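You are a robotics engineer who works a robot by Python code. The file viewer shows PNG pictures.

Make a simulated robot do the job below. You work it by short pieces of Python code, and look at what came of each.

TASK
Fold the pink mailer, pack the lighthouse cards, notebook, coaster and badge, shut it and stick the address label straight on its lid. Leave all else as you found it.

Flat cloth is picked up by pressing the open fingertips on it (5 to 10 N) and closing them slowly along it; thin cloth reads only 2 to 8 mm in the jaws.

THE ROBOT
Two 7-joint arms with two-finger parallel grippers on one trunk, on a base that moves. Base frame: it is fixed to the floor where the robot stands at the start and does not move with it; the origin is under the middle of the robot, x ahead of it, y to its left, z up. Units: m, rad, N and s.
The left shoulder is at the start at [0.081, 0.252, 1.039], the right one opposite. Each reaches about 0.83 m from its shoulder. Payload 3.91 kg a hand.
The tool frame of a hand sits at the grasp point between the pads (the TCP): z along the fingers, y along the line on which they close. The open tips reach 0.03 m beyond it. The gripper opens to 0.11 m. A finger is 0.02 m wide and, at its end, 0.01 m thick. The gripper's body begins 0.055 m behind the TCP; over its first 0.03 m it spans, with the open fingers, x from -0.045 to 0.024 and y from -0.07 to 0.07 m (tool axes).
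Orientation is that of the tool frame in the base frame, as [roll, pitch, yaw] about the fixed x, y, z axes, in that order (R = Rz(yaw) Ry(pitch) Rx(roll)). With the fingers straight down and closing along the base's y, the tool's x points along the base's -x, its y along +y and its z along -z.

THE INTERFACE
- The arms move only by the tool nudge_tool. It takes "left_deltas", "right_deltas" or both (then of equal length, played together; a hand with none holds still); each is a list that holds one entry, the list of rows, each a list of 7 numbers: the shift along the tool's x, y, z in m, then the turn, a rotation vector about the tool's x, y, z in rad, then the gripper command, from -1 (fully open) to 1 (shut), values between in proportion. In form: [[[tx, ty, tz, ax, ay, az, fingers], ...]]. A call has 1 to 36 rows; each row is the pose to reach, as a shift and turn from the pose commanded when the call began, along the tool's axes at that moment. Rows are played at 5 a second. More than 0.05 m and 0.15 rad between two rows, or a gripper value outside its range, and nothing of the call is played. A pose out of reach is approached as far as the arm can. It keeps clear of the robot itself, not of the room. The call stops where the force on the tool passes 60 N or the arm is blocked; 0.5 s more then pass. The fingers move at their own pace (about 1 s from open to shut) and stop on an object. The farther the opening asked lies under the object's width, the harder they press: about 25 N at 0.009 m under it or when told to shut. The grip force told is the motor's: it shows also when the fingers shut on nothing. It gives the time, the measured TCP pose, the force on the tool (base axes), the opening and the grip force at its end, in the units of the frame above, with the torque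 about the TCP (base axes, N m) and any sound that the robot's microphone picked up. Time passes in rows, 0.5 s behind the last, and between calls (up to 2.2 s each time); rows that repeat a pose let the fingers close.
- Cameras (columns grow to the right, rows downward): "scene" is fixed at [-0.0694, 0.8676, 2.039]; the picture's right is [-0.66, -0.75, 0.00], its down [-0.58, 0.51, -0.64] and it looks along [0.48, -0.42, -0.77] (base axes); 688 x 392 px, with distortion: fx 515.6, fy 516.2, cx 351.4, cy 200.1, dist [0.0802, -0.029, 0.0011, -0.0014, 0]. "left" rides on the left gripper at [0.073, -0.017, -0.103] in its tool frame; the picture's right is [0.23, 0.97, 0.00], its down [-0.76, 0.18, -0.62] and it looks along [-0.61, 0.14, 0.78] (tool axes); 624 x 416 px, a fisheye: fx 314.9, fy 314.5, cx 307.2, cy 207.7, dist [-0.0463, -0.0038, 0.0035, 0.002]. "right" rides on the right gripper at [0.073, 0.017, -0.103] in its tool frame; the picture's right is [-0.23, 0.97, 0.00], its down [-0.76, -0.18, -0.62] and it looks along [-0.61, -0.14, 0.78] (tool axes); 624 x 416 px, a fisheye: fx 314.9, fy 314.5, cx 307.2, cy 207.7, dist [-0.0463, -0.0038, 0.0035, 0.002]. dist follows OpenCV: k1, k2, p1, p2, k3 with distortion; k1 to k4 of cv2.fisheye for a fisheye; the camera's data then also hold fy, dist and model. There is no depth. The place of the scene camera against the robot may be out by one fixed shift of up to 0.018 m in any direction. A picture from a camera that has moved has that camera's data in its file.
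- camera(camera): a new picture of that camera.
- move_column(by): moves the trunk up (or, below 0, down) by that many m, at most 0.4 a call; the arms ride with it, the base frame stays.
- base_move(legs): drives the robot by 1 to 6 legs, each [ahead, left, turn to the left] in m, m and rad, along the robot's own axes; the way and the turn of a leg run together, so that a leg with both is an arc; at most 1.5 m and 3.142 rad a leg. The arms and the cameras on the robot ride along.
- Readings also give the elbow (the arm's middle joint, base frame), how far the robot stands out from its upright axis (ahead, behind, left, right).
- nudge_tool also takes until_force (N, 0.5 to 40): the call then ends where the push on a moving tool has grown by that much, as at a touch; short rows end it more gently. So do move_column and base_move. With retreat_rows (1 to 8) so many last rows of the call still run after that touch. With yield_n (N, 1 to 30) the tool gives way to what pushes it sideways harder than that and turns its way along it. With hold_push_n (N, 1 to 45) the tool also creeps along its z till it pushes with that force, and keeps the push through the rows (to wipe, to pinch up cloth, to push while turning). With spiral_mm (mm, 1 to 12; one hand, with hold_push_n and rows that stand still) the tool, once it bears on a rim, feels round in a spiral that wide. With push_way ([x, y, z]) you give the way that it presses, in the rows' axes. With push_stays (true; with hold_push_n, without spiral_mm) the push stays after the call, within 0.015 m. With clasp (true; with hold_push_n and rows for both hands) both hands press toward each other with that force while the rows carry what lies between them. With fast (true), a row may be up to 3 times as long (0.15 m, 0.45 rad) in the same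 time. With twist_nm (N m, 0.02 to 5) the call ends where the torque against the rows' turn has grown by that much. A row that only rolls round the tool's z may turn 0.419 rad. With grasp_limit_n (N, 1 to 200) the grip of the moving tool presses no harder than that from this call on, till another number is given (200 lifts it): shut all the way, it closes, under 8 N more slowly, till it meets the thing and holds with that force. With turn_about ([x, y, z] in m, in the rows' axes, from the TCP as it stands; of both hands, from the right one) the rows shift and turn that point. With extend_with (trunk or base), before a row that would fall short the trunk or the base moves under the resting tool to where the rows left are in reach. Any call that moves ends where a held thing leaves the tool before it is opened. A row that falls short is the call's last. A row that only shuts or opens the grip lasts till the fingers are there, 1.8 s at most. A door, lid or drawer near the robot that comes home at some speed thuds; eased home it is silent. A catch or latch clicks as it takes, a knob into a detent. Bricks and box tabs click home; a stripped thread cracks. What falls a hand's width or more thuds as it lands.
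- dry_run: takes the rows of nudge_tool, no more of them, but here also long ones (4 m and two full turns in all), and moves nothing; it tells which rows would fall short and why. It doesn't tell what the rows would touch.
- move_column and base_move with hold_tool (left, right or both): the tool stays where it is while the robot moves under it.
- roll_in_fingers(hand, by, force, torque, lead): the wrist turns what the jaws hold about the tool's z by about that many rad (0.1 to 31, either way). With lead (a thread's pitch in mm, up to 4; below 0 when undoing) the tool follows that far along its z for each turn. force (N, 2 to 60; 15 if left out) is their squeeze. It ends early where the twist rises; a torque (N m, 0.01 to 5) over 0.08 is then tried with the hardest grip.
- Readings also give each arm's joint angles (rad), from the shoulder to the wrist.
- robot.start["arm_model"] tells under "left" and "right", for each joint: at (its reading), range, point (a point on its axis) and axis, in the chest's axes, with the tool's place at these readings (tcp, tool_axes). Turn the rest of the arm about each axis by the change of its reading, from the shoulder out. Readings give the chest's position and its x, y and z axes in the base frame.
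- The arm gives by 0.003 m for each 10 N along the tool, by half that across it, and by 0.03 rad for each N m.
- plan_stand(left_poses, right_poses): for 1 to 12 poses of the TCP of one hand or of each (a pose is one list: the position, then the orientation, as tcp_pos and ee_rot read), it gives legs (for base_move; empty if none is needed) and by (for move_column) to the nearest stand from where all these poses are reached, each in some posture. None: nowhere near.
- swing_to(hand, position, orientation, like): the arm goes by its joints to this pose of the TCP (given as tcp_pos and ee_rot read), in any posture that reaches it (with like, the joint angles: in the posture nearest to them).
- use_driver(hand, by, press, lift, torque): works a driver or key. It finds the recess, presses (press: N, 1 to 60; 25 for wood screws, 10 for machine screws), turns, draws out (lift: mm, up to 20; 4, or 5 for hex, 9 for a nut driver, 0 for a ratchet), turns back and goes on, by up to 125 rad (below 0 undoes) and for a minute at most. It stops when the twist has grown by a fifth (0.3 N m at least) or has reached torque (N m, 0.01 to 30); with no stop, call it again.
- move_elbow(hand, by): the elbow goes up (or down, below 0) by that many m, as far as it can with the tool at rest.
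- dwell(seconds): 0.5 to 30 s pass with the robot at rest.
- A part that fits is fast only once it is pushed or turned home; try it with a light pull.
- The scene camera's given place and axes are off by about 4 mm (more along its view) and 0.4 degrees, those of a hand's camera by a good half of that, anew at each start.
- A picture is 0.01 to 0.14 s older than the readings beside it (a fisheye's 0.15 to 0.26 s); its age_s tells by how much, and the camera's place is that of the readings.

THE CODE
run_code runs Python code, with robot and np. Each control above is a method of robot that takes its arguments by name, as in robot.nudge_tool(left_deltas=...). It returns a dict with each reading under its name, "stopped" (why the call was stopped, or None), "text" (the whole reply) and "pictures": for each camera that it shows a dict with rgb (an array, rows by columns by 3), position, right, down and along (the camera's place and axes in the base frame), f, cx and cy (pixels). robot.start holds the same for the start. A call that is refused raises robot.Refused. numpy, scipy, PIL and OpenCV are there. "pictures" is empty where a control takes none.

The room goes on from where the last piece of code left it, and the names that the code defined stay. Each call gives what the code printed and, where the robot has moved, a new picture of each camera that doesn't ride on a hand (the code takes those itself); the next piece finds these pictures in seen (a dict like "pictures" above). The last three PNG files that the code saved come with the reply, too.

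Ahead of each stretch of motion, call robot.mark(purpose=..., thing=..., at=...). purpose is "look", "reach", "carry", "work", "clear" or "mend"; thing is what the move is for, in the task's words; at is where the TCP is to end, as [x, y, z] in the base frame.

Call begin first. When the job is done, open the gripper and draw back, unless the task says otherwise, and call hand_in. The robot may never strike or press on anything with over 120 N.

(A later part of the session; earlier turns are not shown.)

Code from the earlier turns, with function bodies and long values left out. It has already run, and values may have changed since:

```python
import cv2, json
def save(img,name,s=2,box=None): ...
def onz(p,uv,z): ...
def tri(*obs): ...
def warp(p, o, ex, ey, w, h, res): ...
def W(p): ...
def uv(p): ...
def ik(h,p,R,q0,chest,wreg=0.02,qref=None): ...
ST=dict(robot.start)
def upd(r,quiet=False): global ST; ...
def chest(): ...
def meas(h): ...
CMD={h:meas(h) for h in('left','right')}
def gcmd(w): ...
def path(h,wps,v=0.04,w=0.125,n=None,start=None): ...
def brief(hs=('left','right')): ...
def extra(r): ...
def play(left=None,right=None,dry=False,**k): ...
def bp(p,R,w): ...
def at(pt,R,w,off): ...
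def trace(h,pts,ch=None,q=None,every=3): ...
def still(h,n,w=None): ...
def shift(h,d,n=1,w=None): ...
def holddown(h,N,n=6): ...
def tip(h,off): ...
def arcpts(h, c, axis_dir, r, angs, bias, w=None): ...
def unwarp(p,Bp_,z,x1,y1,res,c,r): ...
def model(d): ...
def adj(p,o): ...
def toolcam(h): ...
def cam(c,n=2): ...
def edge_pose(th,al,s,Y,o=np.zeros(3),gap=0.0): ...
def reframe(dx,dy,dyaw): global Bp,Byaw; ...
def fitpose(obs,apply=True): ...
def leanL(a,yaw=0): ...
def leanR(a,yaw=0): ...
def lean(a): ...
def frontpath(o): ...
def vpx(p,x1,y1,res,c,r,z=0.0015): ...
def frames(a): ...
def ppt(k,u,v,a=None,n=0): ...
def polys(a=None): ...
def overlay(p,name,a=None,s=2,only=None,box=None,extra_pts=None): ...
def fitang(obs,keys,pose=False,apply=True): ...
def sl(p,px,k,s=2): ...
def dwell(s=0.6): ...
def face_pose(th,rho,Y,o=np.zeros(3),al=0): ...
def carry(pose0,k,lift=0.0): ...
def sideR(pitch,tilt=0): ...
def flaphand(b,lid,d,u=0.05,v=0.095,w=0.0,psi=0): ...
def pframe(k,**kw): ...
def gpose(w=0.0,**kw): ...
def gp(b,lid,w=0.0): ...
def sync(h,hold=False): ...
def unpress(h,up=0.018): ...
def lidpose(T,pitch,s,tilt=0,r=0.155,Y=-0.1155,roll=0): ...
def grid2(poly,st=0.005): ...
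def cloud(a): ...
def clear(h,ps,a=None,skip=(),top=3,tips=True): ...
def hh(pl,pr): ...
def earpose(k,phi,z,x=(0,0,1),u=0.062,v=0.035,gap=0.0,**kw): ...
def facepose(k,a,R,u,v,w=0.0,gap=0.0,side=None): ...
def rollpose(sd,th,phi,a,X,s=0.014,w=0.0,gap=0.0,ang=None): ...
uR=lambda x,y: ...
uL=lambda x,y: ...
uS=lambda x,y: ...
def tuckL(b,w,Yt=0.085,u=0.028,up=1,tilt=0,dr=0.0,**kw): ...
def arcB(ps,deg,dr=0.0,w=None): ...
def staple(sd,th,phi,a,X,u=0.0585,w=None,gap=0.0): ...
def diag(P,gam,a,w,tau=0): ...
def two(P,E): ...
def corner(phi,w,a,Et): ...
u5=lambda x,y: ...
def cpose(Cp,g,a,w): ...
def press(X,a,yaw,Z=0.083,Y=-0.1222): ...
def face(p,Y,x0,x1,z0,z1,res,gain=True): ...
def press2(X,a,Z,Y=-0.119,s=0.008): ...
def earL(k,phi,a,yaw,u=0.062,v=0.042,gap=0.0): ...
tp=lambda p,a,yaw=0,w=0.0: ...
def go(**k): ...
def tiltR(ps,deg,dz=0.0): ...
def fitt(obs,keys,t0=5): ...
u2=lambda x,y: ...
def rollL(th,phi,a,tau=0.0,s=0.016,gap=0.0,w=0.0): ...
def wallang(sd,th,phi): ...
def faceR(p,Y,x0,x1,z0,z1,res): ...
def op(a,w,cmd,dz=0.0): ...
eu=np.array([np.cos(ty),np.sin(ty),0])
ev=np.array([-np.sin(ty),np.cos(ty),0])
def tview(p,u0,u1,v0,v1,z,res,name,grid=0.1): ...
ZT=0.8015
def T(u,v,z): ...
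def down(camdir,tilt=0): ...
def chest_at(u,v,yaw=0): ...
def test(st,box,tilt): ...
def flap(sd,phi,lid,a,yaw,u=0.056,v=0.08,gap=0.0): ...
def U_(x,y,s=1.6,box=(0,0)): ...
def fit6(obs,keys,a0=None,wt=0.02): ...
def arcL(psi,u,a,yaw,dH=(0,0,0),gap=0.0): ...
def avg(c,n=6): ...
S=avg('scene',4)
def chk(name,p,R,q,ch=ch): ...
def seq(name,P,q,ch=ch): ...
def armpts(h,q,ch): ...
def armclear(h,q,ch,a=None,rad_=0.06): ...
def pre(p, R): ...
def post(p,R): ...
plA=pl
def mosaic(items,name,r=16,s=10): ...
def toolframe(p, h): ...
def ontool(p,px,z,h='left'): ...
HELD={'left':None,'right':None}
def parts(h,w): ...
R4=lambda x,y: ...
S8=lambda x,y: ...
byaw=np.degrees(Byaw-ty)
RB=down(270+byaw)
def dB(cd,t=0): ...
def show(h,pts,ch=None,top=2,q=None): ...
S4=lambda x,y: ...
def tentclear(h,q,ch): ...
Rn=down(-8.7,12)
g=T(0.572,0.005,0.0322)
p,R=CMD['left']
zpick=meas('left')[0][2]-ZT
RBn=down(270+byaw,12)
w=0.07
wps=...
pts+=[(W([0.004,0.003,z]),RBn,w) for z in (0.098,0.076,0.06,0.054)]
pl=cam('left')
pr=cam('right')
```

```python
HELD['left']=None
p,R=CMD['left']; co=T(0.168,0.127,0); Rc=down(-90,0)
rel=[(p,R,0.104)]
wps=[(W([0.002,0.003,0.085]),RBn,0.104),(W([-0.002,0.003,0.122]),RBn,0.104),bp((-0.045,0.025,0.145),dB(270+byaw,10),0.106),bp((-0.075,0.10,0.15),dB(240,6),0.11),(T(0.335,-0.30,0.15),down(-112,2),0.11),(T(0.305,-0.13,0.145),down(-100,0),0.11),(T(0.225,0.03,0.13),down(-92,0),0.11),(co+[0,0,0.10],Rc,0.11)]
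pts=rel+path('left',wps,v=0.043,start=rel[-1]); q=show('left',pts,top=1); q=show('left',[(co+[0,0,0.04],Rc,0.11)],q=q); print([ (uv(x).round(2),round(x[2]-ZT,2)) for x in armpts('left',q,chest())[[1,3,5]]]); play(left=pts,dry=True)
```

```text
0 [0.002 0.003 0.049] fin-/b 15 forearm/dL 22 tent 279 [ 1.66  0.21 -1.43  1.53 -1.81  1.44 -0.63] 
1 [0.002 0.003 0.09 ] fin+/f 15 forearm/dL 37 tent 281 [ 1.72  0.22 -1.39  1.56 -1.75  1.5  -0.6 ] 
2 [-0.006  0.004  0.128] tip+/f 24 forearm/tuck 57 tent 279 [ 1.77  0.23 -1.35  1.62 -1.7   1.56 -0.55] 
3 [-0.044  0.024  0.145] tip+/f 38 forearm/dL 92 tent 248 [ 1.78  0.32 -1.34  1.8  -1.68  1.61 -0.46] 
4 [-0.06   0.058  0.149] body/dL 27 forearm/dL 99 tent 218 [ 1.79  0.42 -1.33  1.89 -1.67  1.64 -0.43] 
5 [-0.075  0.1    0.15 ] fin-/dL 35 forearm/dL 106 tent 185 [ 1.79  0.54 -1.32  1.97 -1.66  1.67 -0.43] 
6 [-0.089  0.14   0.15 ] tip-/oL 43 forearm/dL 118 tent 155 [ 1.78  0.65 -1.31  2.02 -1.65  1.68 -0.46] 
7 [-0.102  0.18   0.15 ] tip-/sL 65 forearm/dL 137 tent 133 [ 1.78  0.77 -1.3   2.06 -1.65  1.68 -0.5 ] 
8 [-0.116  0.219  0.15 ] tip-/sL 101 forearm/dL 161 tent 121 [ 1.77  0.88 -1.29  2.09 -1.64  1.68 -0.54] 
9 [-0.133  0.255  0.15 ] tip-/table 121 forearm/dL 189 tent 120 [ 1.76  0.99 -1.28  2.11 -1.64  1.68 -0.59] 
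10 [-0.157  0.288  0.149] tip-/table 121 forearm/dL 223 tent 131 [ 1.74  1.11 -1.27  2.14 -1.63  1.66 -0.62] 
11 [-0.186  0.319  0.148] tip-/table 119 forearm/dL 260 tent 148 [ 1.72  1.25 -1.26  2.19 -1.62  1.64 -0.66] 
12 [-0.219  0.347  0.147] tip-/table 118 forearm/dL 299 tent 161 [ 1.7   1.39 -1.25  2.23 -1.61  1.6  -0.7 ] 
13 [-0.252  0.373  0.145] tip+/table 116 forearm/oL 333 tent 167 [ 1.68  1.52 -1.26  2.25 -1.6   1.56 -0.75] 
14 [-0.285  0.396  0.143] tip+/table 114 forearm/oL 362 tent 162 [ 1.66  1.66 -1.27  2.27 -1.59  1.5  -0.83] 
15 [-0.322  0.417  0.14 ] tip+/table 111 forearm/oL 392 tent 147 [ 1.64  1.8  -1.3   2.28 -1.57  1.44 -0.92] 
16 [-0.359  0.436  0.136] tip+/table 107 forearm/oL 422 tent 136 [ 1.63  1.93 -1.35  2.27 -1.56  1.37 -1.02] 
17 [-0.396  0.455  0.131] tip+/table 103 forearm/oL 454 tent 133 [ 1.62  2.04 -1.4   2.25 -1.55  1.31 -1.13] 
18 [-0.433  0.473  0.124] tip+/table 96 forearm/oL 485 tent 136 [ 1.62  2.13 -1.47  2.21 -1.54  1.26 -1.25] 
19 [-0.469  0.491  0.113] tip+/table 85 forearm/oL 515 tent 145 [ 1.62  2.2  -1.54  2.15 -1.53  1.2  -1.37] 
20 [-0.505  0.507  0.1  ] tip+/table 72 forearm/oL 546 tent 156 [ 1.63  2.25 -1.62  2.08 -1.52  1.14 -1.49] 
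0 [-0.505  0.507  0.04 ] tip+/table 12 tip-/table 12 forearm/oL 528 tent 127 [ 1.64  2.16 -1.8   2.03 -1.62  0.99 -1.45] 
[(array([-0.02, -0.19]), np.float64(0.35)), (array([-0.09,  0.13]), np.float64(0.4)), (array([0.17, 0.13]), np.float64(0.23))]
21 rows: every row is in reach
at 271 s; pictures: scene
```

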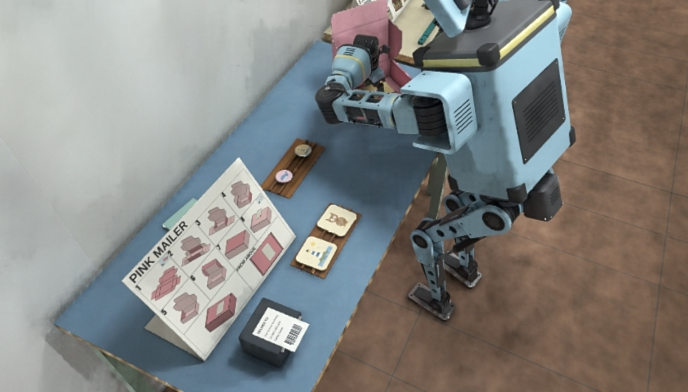

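```python
robot.mark(purpose='reach',thing='lighthouse coaster',at=list(map(float,co+[0,0,0.04])))
r=go(left=pts)
upd(robot.camera(camera='left'),True); plE=avg('left',2); pr=cam('right'); ps_=cam('scene'); save(plE['rgb'],'l.png',1.6); overlay(ps_,'s.png',s=6,box=(310,0,450,130))
```

```text
>> left joints allow a turn about the tool's z of: [1.396, -4.538]
  >> stops so far: 1, the hardest at 67 N
t 275.9 stopped None
left tcpB [-0.5072  0.5076  0.1025] zB [ 0.002  0.004 -1.   ] F_B [ 0.2 -0.3 -0.9] T_B [-0.01  0.03  0.05] w 0.1087 gf 0.1 q [ 1.65  2.26 -1.62  2.09 -1.53  1.16 -1.49] elb z 1.2152 err mm [-2.1  0.5  2.5]
at 276 s; pictures: scene, l.png, s.png
```

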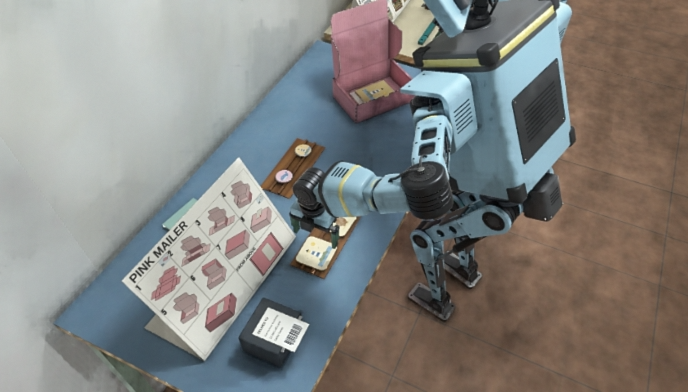

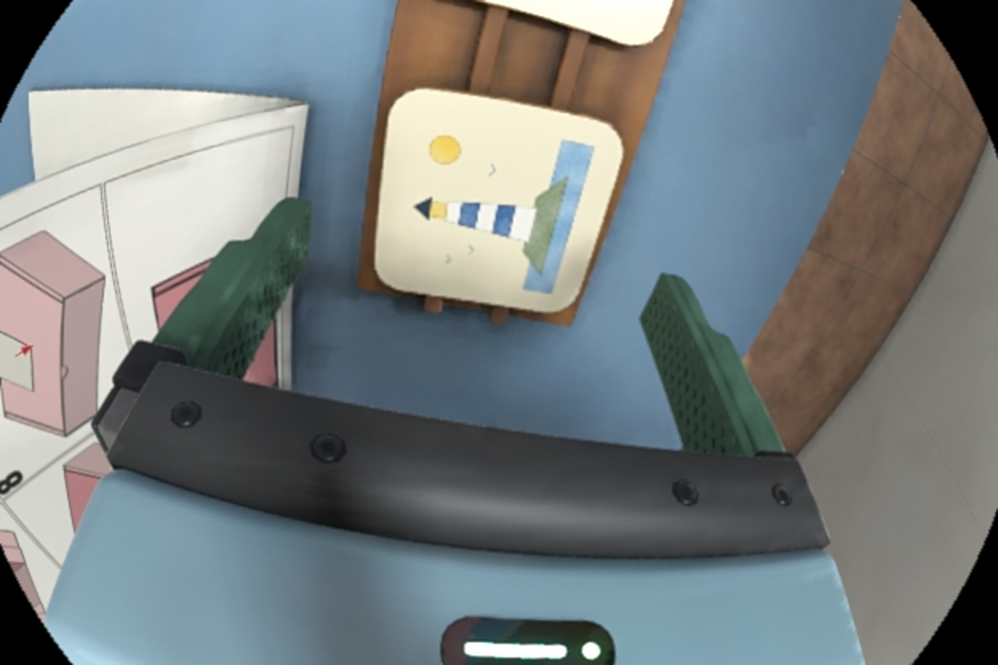

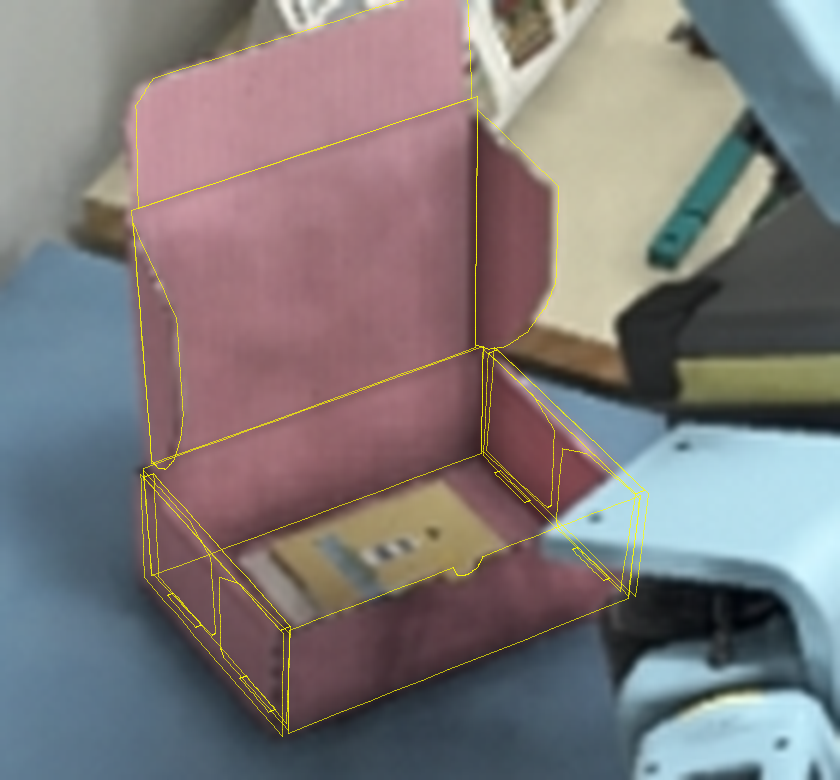

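```python
save(S['rgb'],'a.png',16,(288,228,344,284))
save(plE['rgb'],'b.png',5,(210,0,430,215))
for z in (0.012,0.016,0.02,0.024):
    e=onz(plE,[U_(382,180),U_(606,230),U_(515,103),U_(478,304)],ZT+z); print(z,[uv(x).round(4) for x in e])
```

```text
0.012 [array([0.2095, 0.1328]), array([0.1124, 0.134 ]), array([0.1642, 0.0898]), array([0.1576, 0.1852])]
0.016 [array([0.2089, 0.1312]), array([0.1138, 0.1323]), array([0.1646, 0.089 ]), array([0.1581, 0.1824])]
0.02 [array([0.2083, 0.1295]), array([0.1152, 0.1306]), array([0.1649, 0.0883]), array([0.1586, 0.1796])]
0.024 [array([0.2077, 0.1278]), array([0.1167, 0.1289]), array([0.1653, 0.0875]), array([0.1591, 0.1769])]
at 276 s; pictures: a.png, b.png
```

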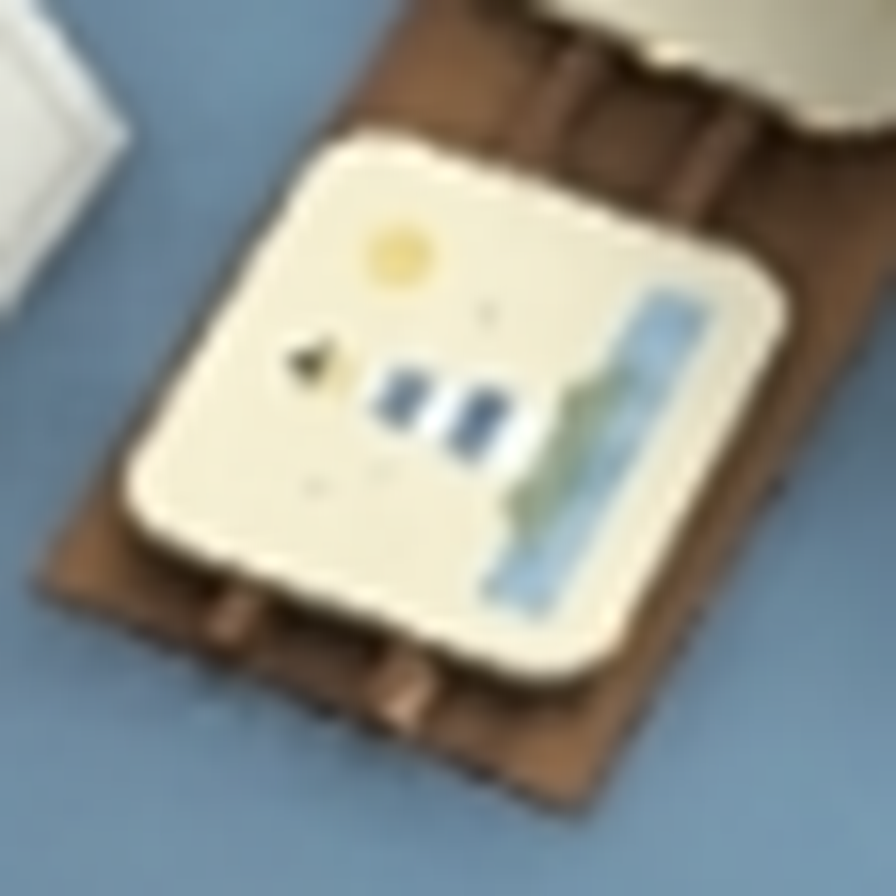

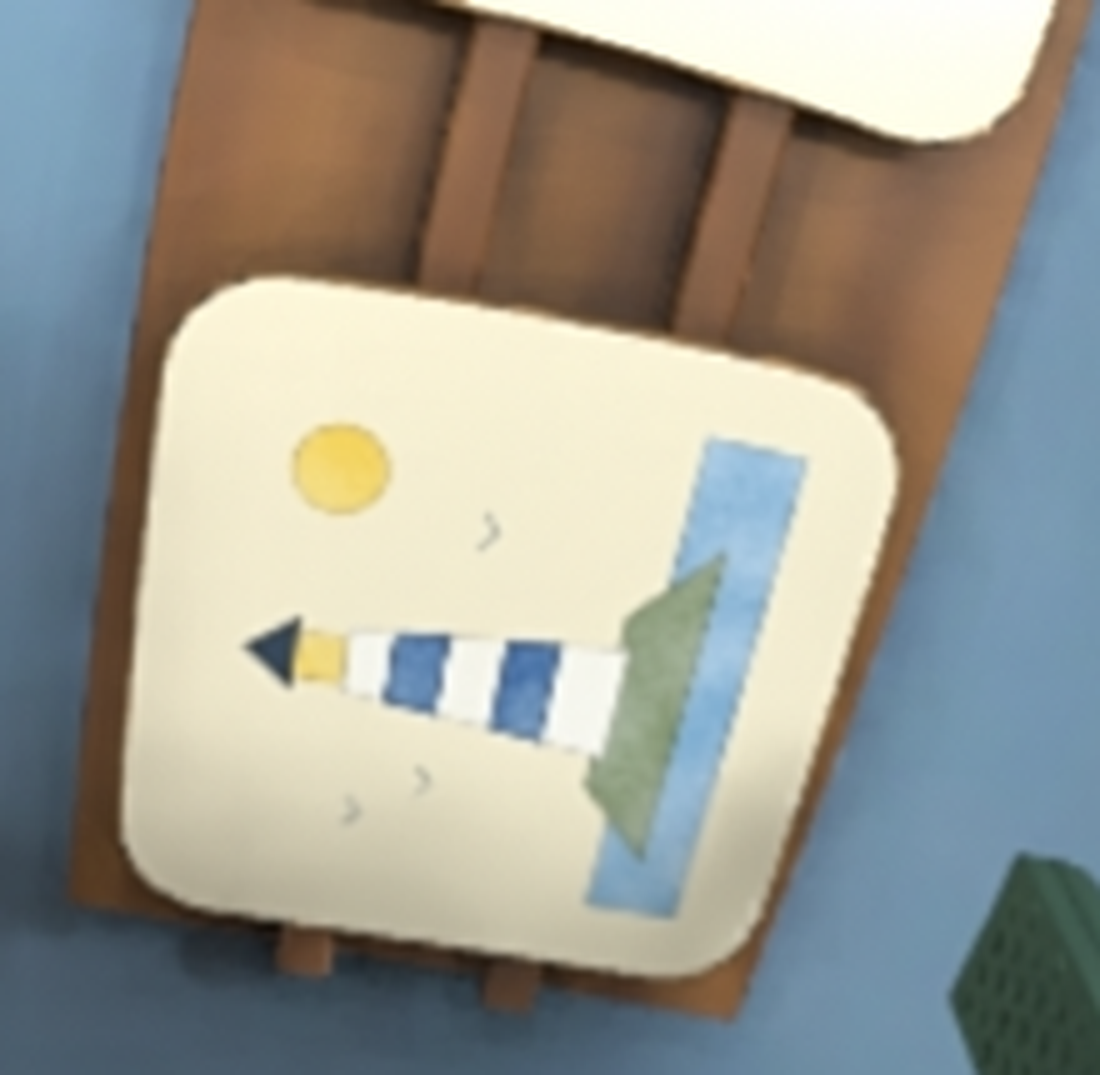

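```python
Sa=lambda x,y:U_(x,y,16,(288,228)); Eb=lambda x,y:U_(x,y,5,(210,0))
for nm,a,b in [('sun',(400,258),(341,468)),('stripe1',(402,400),(416,671)),('stripe2',(478,422),(526,690)),('board1',(35,585),(70,900)),('board2',(585,815),(737,1020)),('rail1',(228,625),(304,972)),('rail2',(400,705),(508,1010))]:
    X,res=tri((S,Sa(*a)),(plE,Eb(*b))); print(nm,uv(X).round(4),round(X[2]-ZT,4),res)
E=[Eb(163,380),Eb(122,810),Eb(895,500),Eb(770,900),Eb(300,279),Eb(800,371),Eb(220,912),Eb(640,973)]
for z in (0.016,0.02):
    P=np.array([uv(x) for x in onz(plE,E,ZT+z)]); print(z,P.round(4).tolist())
    print(' mid u',(P[:2,0].mean()+P[2:4,0].mean())/2,'w',P[:2,0].mean()-P[2:4,0].mean(),'mid v',(P[4:6,1].mean()+P[6:,1].mean())/2,'yaw',[round(np.degrees(np.arctan2(-(P[i+1]-P[i])[0],(P[i+1]-P[i])[1])),1) for i in(0,2)])
```

```text
sun [0.1872 0.1126] 0.0202 [0.0011, 0.0011]
stripe1 [0.1726 0.1384] 0.0191 [0.0012, 0.0012]
stripe2 [0.1582 0.1372] 0.0203 [0.001, 0.001]
board1 [0.2166 0.1931] 0.0061 [0.0012, 0.0012]
board2 [0.1091 0.1919] 0.006 [0.0006, 0.0006]
rail1 [0.1786 0.1909] 0.0165 [0.001, 0.001]
rail2 [0.146  0.1915] 0.0148 [0.0004, 0.0004]
0.016 [[0.2103, 0.106], [0.2075, 0.1688], [0.1178, 0.1002], [0.1145, 0.1627], [0.1961, 0.0902], [0.1349, 0.0872], [0.1914, 0.183], [0.1292, 0.1796]]
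 mid u 0.16252506840207523 w 0.09273494336328053 mid v 0.1349963162424208 yaw [np.float64(2.5), np.float64(3.0)]
0.02 [[0.2097, 0.1049], [0.207, 0.1663], [0.1192, 0.0992], [0.1159, 0.1603], [0.1957, 0.0894], [0.1358, 0.0865], [0.1912, 0.1802], [0.1303, 0.1769]]
 mid u 0.16292659828323516 w 0.09076374942051507 mid v 0.13324190445127612 yaw [np.float64(2.5), np.float64(3.0)]
at 276 s; pictures: none, as the robot has not moved
```

```python
Rc=down(-90+2.8,0); g=T(0.1628,0.1335,0.0412)
pts=path('left',[(g+[0,0,0.028],Rc,0.11),(g+[0,0,0.008],Rc,0.11),(g,Rc,0.11)],n=4); pts[-2]=(g+[0,0,0.005],Rc,0.11)
robot.mark(purpose='reach',thing='lighthouse coaster',at=list(map(float,g)))
r=go(left=pts)
upd(robot.camera(camera='left'),True); pl=cam('left'); save(pl['rgb'],'l.png',1.6); print(uv(meas('left')[0]),meas('left')[0][2]-ZT)
```

```text
>> left joints allow a turn about the tool's z of: [1.571, -4.363]
  >> stops so far: 1, the hardest at 67 N
t 277.1 stopped None
left tcpB [-0.5118  0.5076  0.043 ] zB [ 0.001  0.002 -1.   ] F_B [ 0.4 -0.5 -0.5] T_B [-0.01  0.01  0.02] w 0.1087 gf 0.2 q [ 1.66  2.18 -1.81  2.03 -1.62  1.   -1.42] elb z 1.2034 err mm [ 1.2 -2.1  1.8]
[0.1627 0.1311] 0.04300000000000004
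at 277 s; pictures: scene, l.png
```

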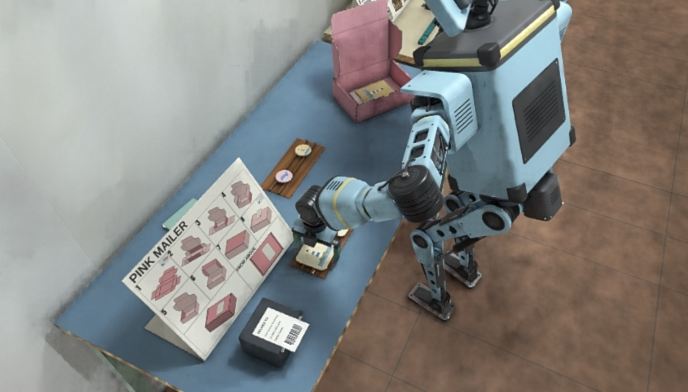

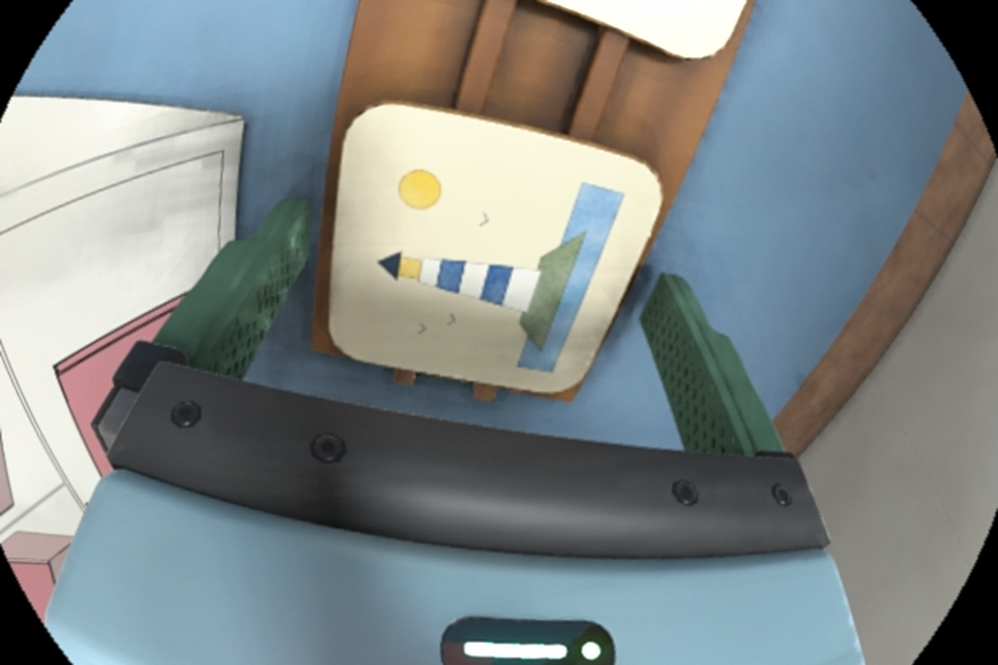

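```python
for z in (0.018,0.021,0.024):
    C=ontool(pl,[U_(333,240),U_(627,286)],z); print(z,C.round(4),C[1,1]-C[0,1])
print(tri((plE,Eb(341,468)),(pl,U_(420,189)))[0][2]-ZT)
p,R=CMD['left']; p=p-[0,0,0.0012]
r=go(left=[(p,R,0.10),(p,R,0.07)],grasp_limit_n=12); zpick=meas('left')[0][2]-ZT; print(zpick)
pl=cam('left'); save(pl['rgb'],'l.png',1.6)
```

```text
0.018 [[ 0.0038 -0.045   0.018 ]
 [ 0.0076  0.04    0.018 ]] 0.08505459536850829
0.021 [[ 0.002  -0.0457  0.021 ]
 [ 0.0059  0.0414  0.021 ]] 0.08717541656841186
0.024 [[ 0.0003 -0.0465  0.024 ]
 [ 0.0042  0.0428  0.024 ]] 0.08929623776831543
0.010001839196369211
  >> left joints allow a turn about the tool's z of: [1.571, -4.363]
  >> stops so far: 1, the hardest at 67 N
t 278.6 stopped None
left tcpB [-0.5107  0.5077  0.0424] zB [ 0.     0.004 -1.   ] F_B [ 0.7  0.3 -1. ] T_B [-0.    0.01  0.  ] w 0.0945 gf 12.7 q [ 1.66  2.18 -1.81  2.03 -1.63  1.   -1.41] elb z 1.202 err mm [ 2.3 -2.   2.4]
0.04239999999999999
at 279 s; pictures: scene, l.png
```

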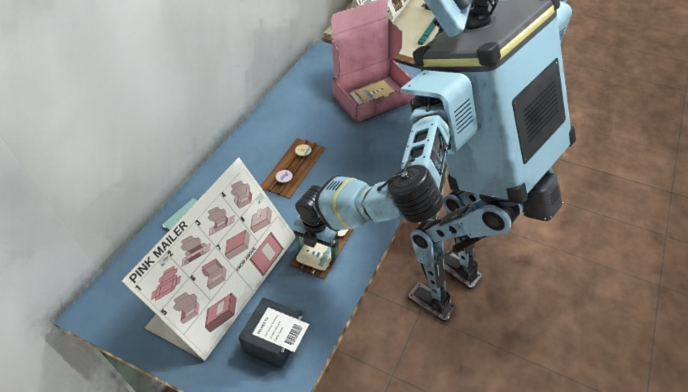

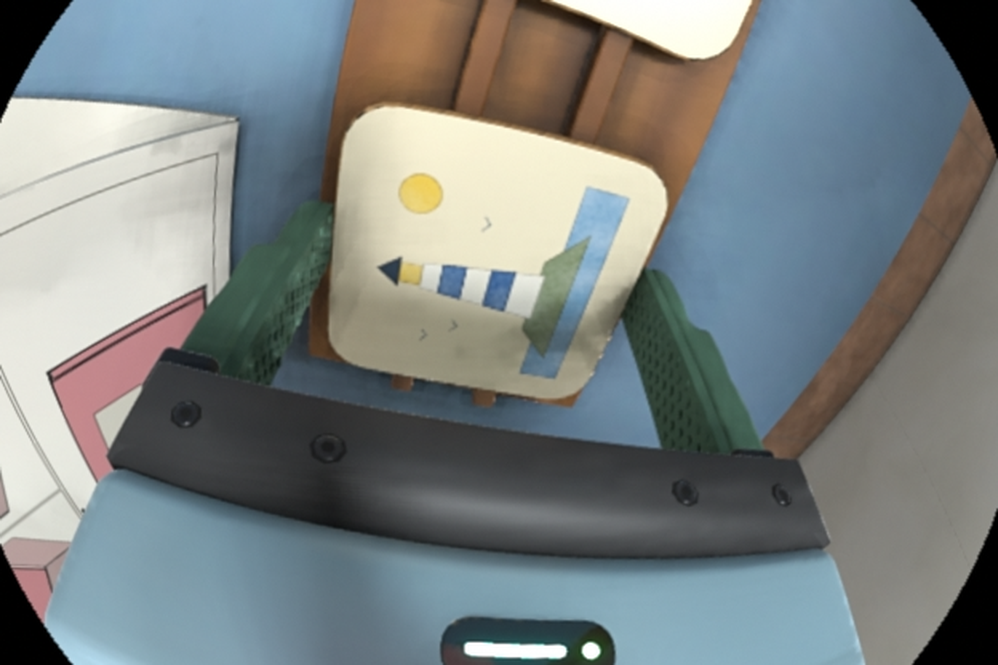

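```python
plF=avg('left',2)
save(plF['rgb'],'b.png',5,(185,45,435,265))
Fb=lambda x,y:U_(x,y,5,(185,45))
# match by homography-free check: warp both to the table plane at several heights and compare scale by ECC
def planeimg(p,z,c,half=0.04,res=0.0003): return warp(p,np.r_[c[:2],ZT+z]+half*(eu+ev),-ev,-eu,2*half,2*half,res).astype(np.float32).mean(2)
c=T(0.163,0.136,0)
for z in (0.008,0.012,0.016,0.02):
    a=planeimg(plE,z,c,0.036); b=planeimg(plF,z,c,0.036)
    f=lambda x:x-cv2.GaussianBlur(x,(0,0),12)
    M=np.eye(2,3,dtype=np.float32)
    for sg in (6,3,1.5):
        cc_,M=cv2.findTransformECC(cv2.GaussianBlur(f(a),(0,0),sg),cv2.GaussianBlur(f(b),(0,0),sg),M,cv2.MOTION_AFFINE,(3,100,1e-6))
    print(z,round(cc_,3),'scale',np.sqrt(np.linalg.det(M[:,:2])).round(4),M.round(3).tolist())
```

```text
0.008 0.978 scale 1.0197 [[1.0190000534057617, 0.0010000000474974513, -7.683000087738037], [0.0, 1.0210000276565552, -1.8309999704360962]]
0.012 0.976 scale 1.0105 [[1.0099999904632568, 0.0010000000474974513, -4.513000011444092], [-0.0010000000474974513, 1.0110000371932983, -1.25600004196167]]
0.016 0.975 scale 1.0 [[0.9980000257492065, 0.0020000000949949026, -0.9229999780654907], [0.0, 1.0019999742507935, -0.9190000295639038]]
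0.02 0.973 scale 0.9902 [[0.9890000224113464, 0.0020000000949949026, 2.4679999351501465], [0.0, 0.9909999966621399, -0.28700000047683716]]
at 279 s; pictures: b.png
```

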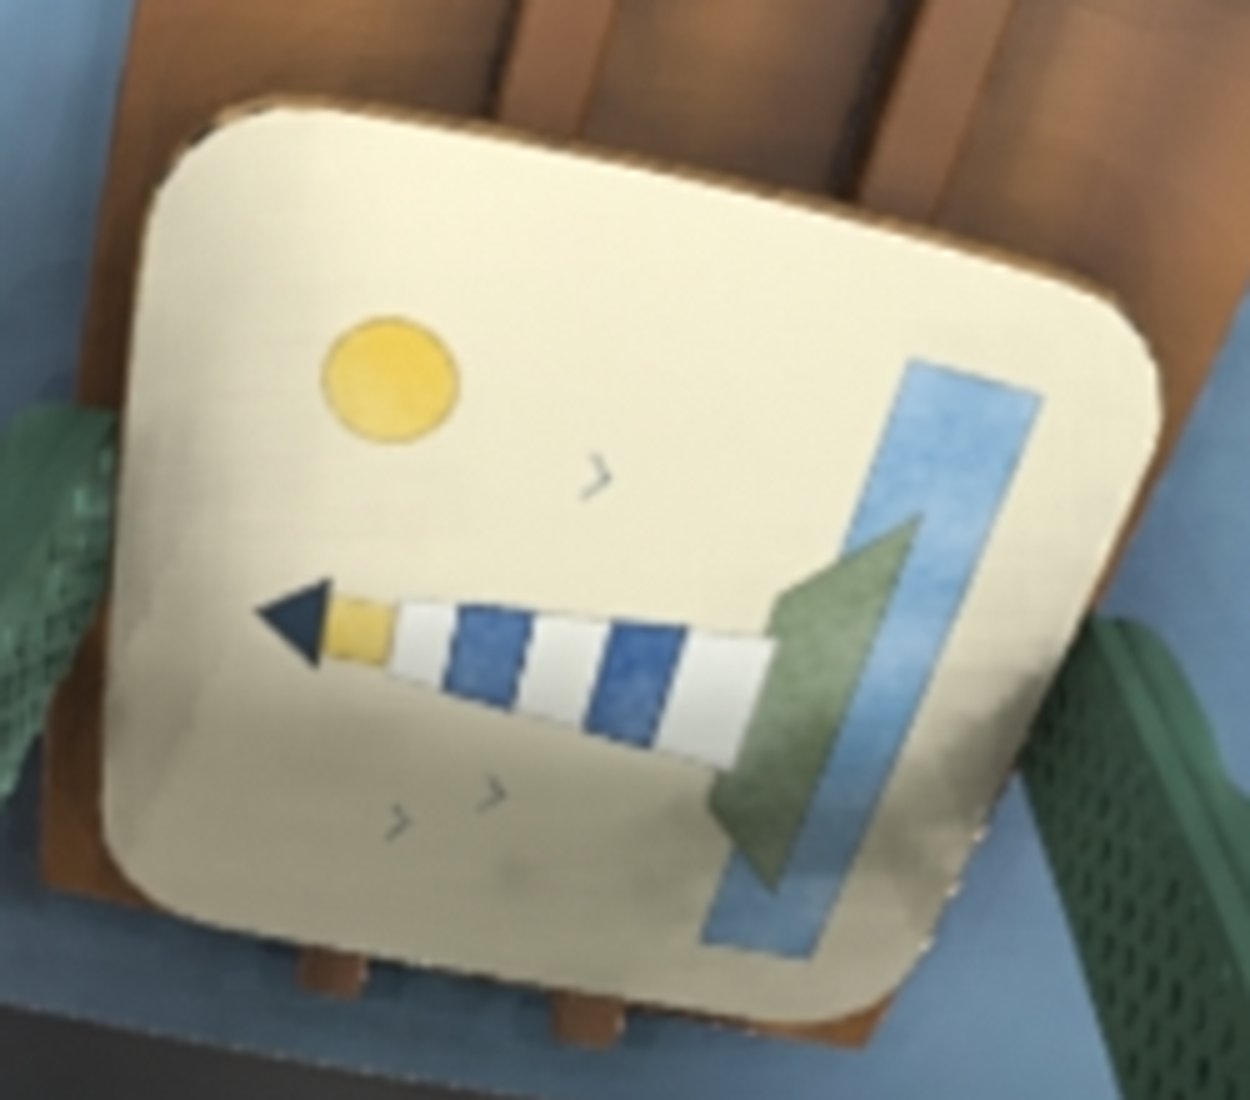

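```python
p,R=CMD['left']; p2=p-[0,0,0.0036]
robot.mark(purpose='mend',thing='lighthouse coaster',at=list(map(float,p2)))
r=go(left=[(p,R,0.1005),(p2,R,0.1005),(p2,R,0.1005),(p2,R,0.07)],grasp_limit_n=12); zpick=meas('left')[0][2]-ZT; print(zpick)
pl=cam('left'); save(pl['rgb'],'l.png',1.6)
HELD['left']=([0,0,0.026],[0.0475,0.0475,0.003]); w=0.07
wps=[(p2+[0,0,0.025],R,w),(T(0.185,0.10,0.10),down(-89,0),w),(T(0.235,0.015,0.13),down(-93,0),w),(T(0.305,-0.13,0.145),down(-101,0),w),(T(0.335,-0.30,0.148),down(-112,0),w),bp((-0.075,0.10,0.148),dB(240,0),w),bp((-0.045,0.02,0.143),dB(270+byaw,0),w),(W([0.002,-0.002,0.12]),RB,w)]
pts=path('left',wps,v=0.04)+[(W([0.003,-0.002,z]),RB,w) for z in (0.098,0.078,0.064,0.06)]
q=show('left',pts,top=1)
```

```text
>> left_mean force: [-0.13, 0.22, 0.28]
  >> right_mean force: [0.09, 0.2, 0.05]
  >> left joints allow a turn about the tool's z of: [1.571, -4.363]
  >> stops so far: 1, the hardest at 67 N
t 280.7 stopped None
left tcpB [-0.5124  0.508   0.0379] zB [ 0.     0.004 -1.   ] F_B [-0.9  0.3 -0.2] T_B [-0.02  0.01  0.02] w 0.0945 gf 12.2 q [ 1.66  2.17 -1.82  2.02 -1.63  0.98 -1.42] elb z 1.1998 err mm [ 0.6 -1.6  1.5]
0.037900000000000045
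0 [-0.509  0.508  0.073] held/table 44 forearm/oL 540 tent 145 [ 1.65  2.22 -1.71  2.06 -1.58  1.08 -1.44] 
1 [-0.478  0.495  0.099] held/table 70 forearm/oL 519 tent 142 [ 1.64  2.2  -1.61  2.13 -1.56  1.16 -1.36] 
2 [-0.447  0.481  0.114] held/table 85 forearm/oL 495 tent 135 [ 1.64  2.15 -1.53  2.19 -1.56  1.23 -1.27] 
3 [-0.412  0.464  0.125] held/table 96 forearm/oL 467 tent 131 [ 1.64  2.07 -1.46  2.23 -1.56  1.29 -1.17] 
4 [-0.378  0.447  0.132] held/table 103 forearm/oL 438 tent 131 [ 1.64  1.98 -1.4   2.26 -1.57  1.34 -1.07] 
5 [-0.343  0.429  0.137] held/table 108 forearm/oL 409 tent 139 [ 1.64  1.87 -1.35  2.27 -1.58  1.4  -0.98] 
6 [-0.309  0.41   0.141] held/table 112 forearm/oL 381 tent 152 [ 1.65  1.74 -1.3   2.27 -1.59  1.46 -0.9 ] 
7 [-0.276  0.39   0.143] held/table 114 forearm/oL 354 tent 164 [ 1.66  1.61 -1.27  2.26 -1.6   1.51 -0.82] 
8 [-0.245  0.368  0.145] held/table 116 forearm/oL 327 tent 166 [ 1.67  1.49 -1.25  2.25 -1.61  1.57 -0.75] 
9 [-0.214  0.343  0.146] held/table 117 forearm/dL 291 tent 159 [ 1.69  1.35 -1.25  2.22 -1.63  1.61 -0.7 ] 
10 [-0.184  0.317  0.147] held/table 118 forearm/dL 254 tent 145 [ 1.7   1.22 -1.25  2.18 -1.64  1.65 -0.65] 
11 [-0.156  0.288  0.148] held/table 119 forearm/dL 218 tent 127 [ 1.72  1.09 -1.26  2.14 -1.66  1.69 -0.61] 
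12 [-0.134  0.257  0.148] held/oL 99 forearm/dL 186 tent 118 [ 1.74  0.97 -1.27  2.11 -1.67  1.71 -0.57] 
13 [-0.118  0.224  0.148] held/oL 67 forearm/dL 158 tent 121 [ 1.75  0.86 -1.28  2.08 -1.68  1.73 -0.53] 
14 [-0.105  0.187  0.148] held/oL 42 forearm/dL 135 tent 135 [ 1.76  0.75 -1.3   2.06 -1.69  1.74 -0.48] 
15 [-0.092  0.15   0.148] held/iL 39 forearm/dL 117 tent 158 [ 1.77  0.63 -1.32  2.02 -1.7   1.75 -0.44] 
16 [-0.079  0.112  0.148] held/iL 39 forearm/dL 108 tent 189 [ 1.79  0.52 -1.33  1.97 -1.71  1.76 -0.41] 
17 [-0.066  0.074  0.147] body/dL 31 forearm/dL 106 tent 224 [ 1.8   0.4  -1.35  1.9  -1.72  1.76 -0.39] 
18 [-0.053  0.036  0.145] held/f 37 forearm/dL 104 tent 262 [ 1.8   0.28 -1.37  1.81 -1.74  1.75 -0.39] 
19 [-0.034  0.01   0.139] held/f 31 forearm/tuck 86 tent 292 [ 1.81  0.19 -1.39  1.7  -1.76  1.74 -0.42] 
20 [ 0.002 -0.002  0.12 ] cam/dR 25 forearm/tuck 48 tent 320 [ 1.8   0.11 -1.41  1.52 -1.8   1.69 -0.52] 
21 [ 0.003 -0.002  0.098] body/lid 22 forearm/tuck 45 tent 319 [ 1.77  0.1  -1.44  1.5  -1.83  1.66 -0.53] 
22 [ 0.003 -0.002  0.078] body/lid 21 forearm/tuck 43 tent 317 [ 1.74  0.1  -1.46  1.49 -1.85  1.63 -0.54] 
23 [ 0.003 -0.002  0.064] body/lid 19 forearm/tuck 42 tent 317 [ 1.72  0.1  -1.48  1.47 -1.87  1.6  -0.55] 
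24 [ 0.003 -0.002  0.06 ] body/lid 19 forearm/tuck 42 tent 317 [ 1.71  0.1  -1.48  1.47 -1.88  1.6  -0.55]
at 281 s; pictures: scene, l.png
```

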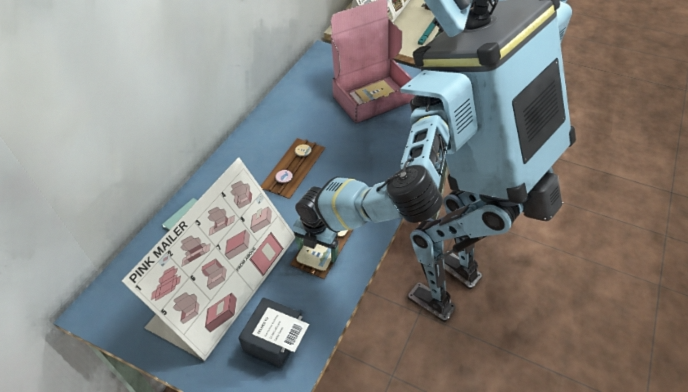

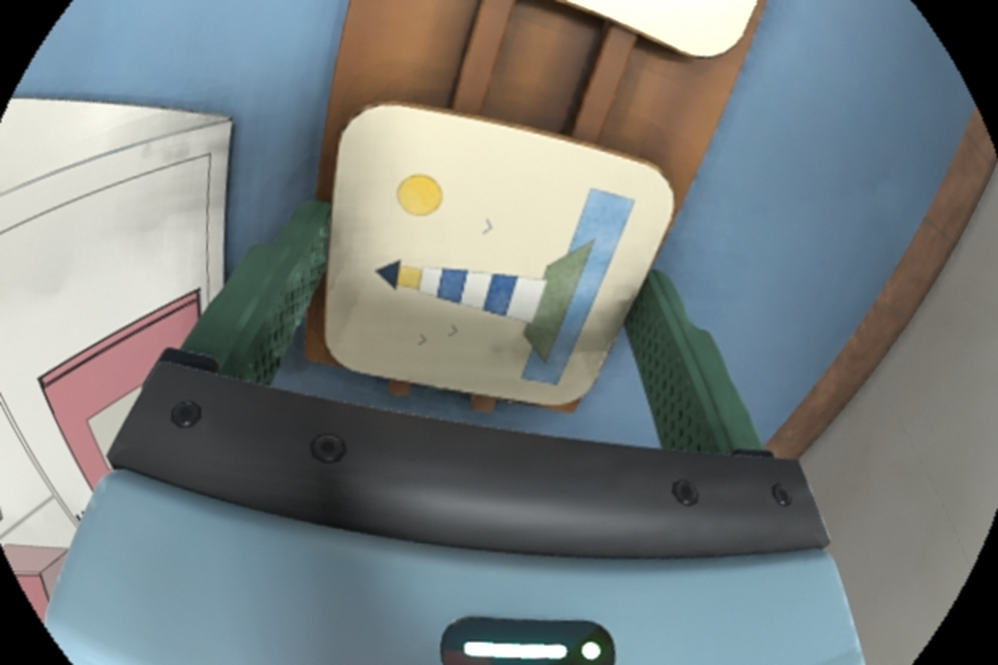

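```python
pts=path('left',wps,v=0.04)+[(W([0.0025,-0.005,z]),RB,w) for z in (0.098,0.078,0.065,0.060)]
robot.mark(purpose='carry',thing='lighthouse coaster',at=list(map(float,W([0.0025,-0.005,0.053]))))
r=go(left=pts)
assert ST['left_width']>0.09
r=go(left=[(W([0.0025,-0.005,z]),RB,w) for z in (0.057,0.054,0.051,0.049)],until_force=3)
upd(robot.camera(camera='left'),True); pl=cam('left'); overlay(pl,'l.png',s=1.6)
save(plA['rgb'],'a.png',6,(440,70,620,220)); save(S['rgb'],'b.png',16,(268,132,330,196))
```

```text
>> left joints allow a turn about the tool's z of: [2.443, -3.84]
  >> stops so far: 1, the hardest at 67 N
t 286.1 stopped None
left tcpB [ 0.0043 -0.0047  0.0605] zB [ 0.003  0.002 -1.   ] F_B [ 0.8 -1.1  0.2] T_B [0.02 0.01 0.  ] w 0.0945 gf 12.3 q [ 1.73  0.1  -1.49  1.47 -1.87  1.59 -0.54] elb z 1.0525 err mm [1.8 0.3 0.5]
  >> left joints allow a turn about the tool's z of: [2.443, -3.84]
  >> stops so far: 1, the hardest at 67 N
  >> stopped in row 4 (left hand): the force on the tool changed by as much as was asked; the commanded pose now lies on the row's line, as far along as the tool got
t 287.6 stopped stopped in row 4 (left hand): the force on the tool changed by as much as was asked; the commanded pose now lies on the row's line, as far along as the tool got
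left tcpB [ 0.0038 -0.0042  0.0494] zB [ 0.003  0.004 -1.   ] F_B [ 0.1 -0.2  0.6] T_B [ 0.03 -0.   -0.02] w 0.0945 gf 12.3 q [ 1.72  0.1  -1.5   1.46 -1.88  1.58 -0.55] elb z 1.0467 err mm [0. 0. 0.]
at 288 s; pictures: scene, l.png, a.png, b.png
```

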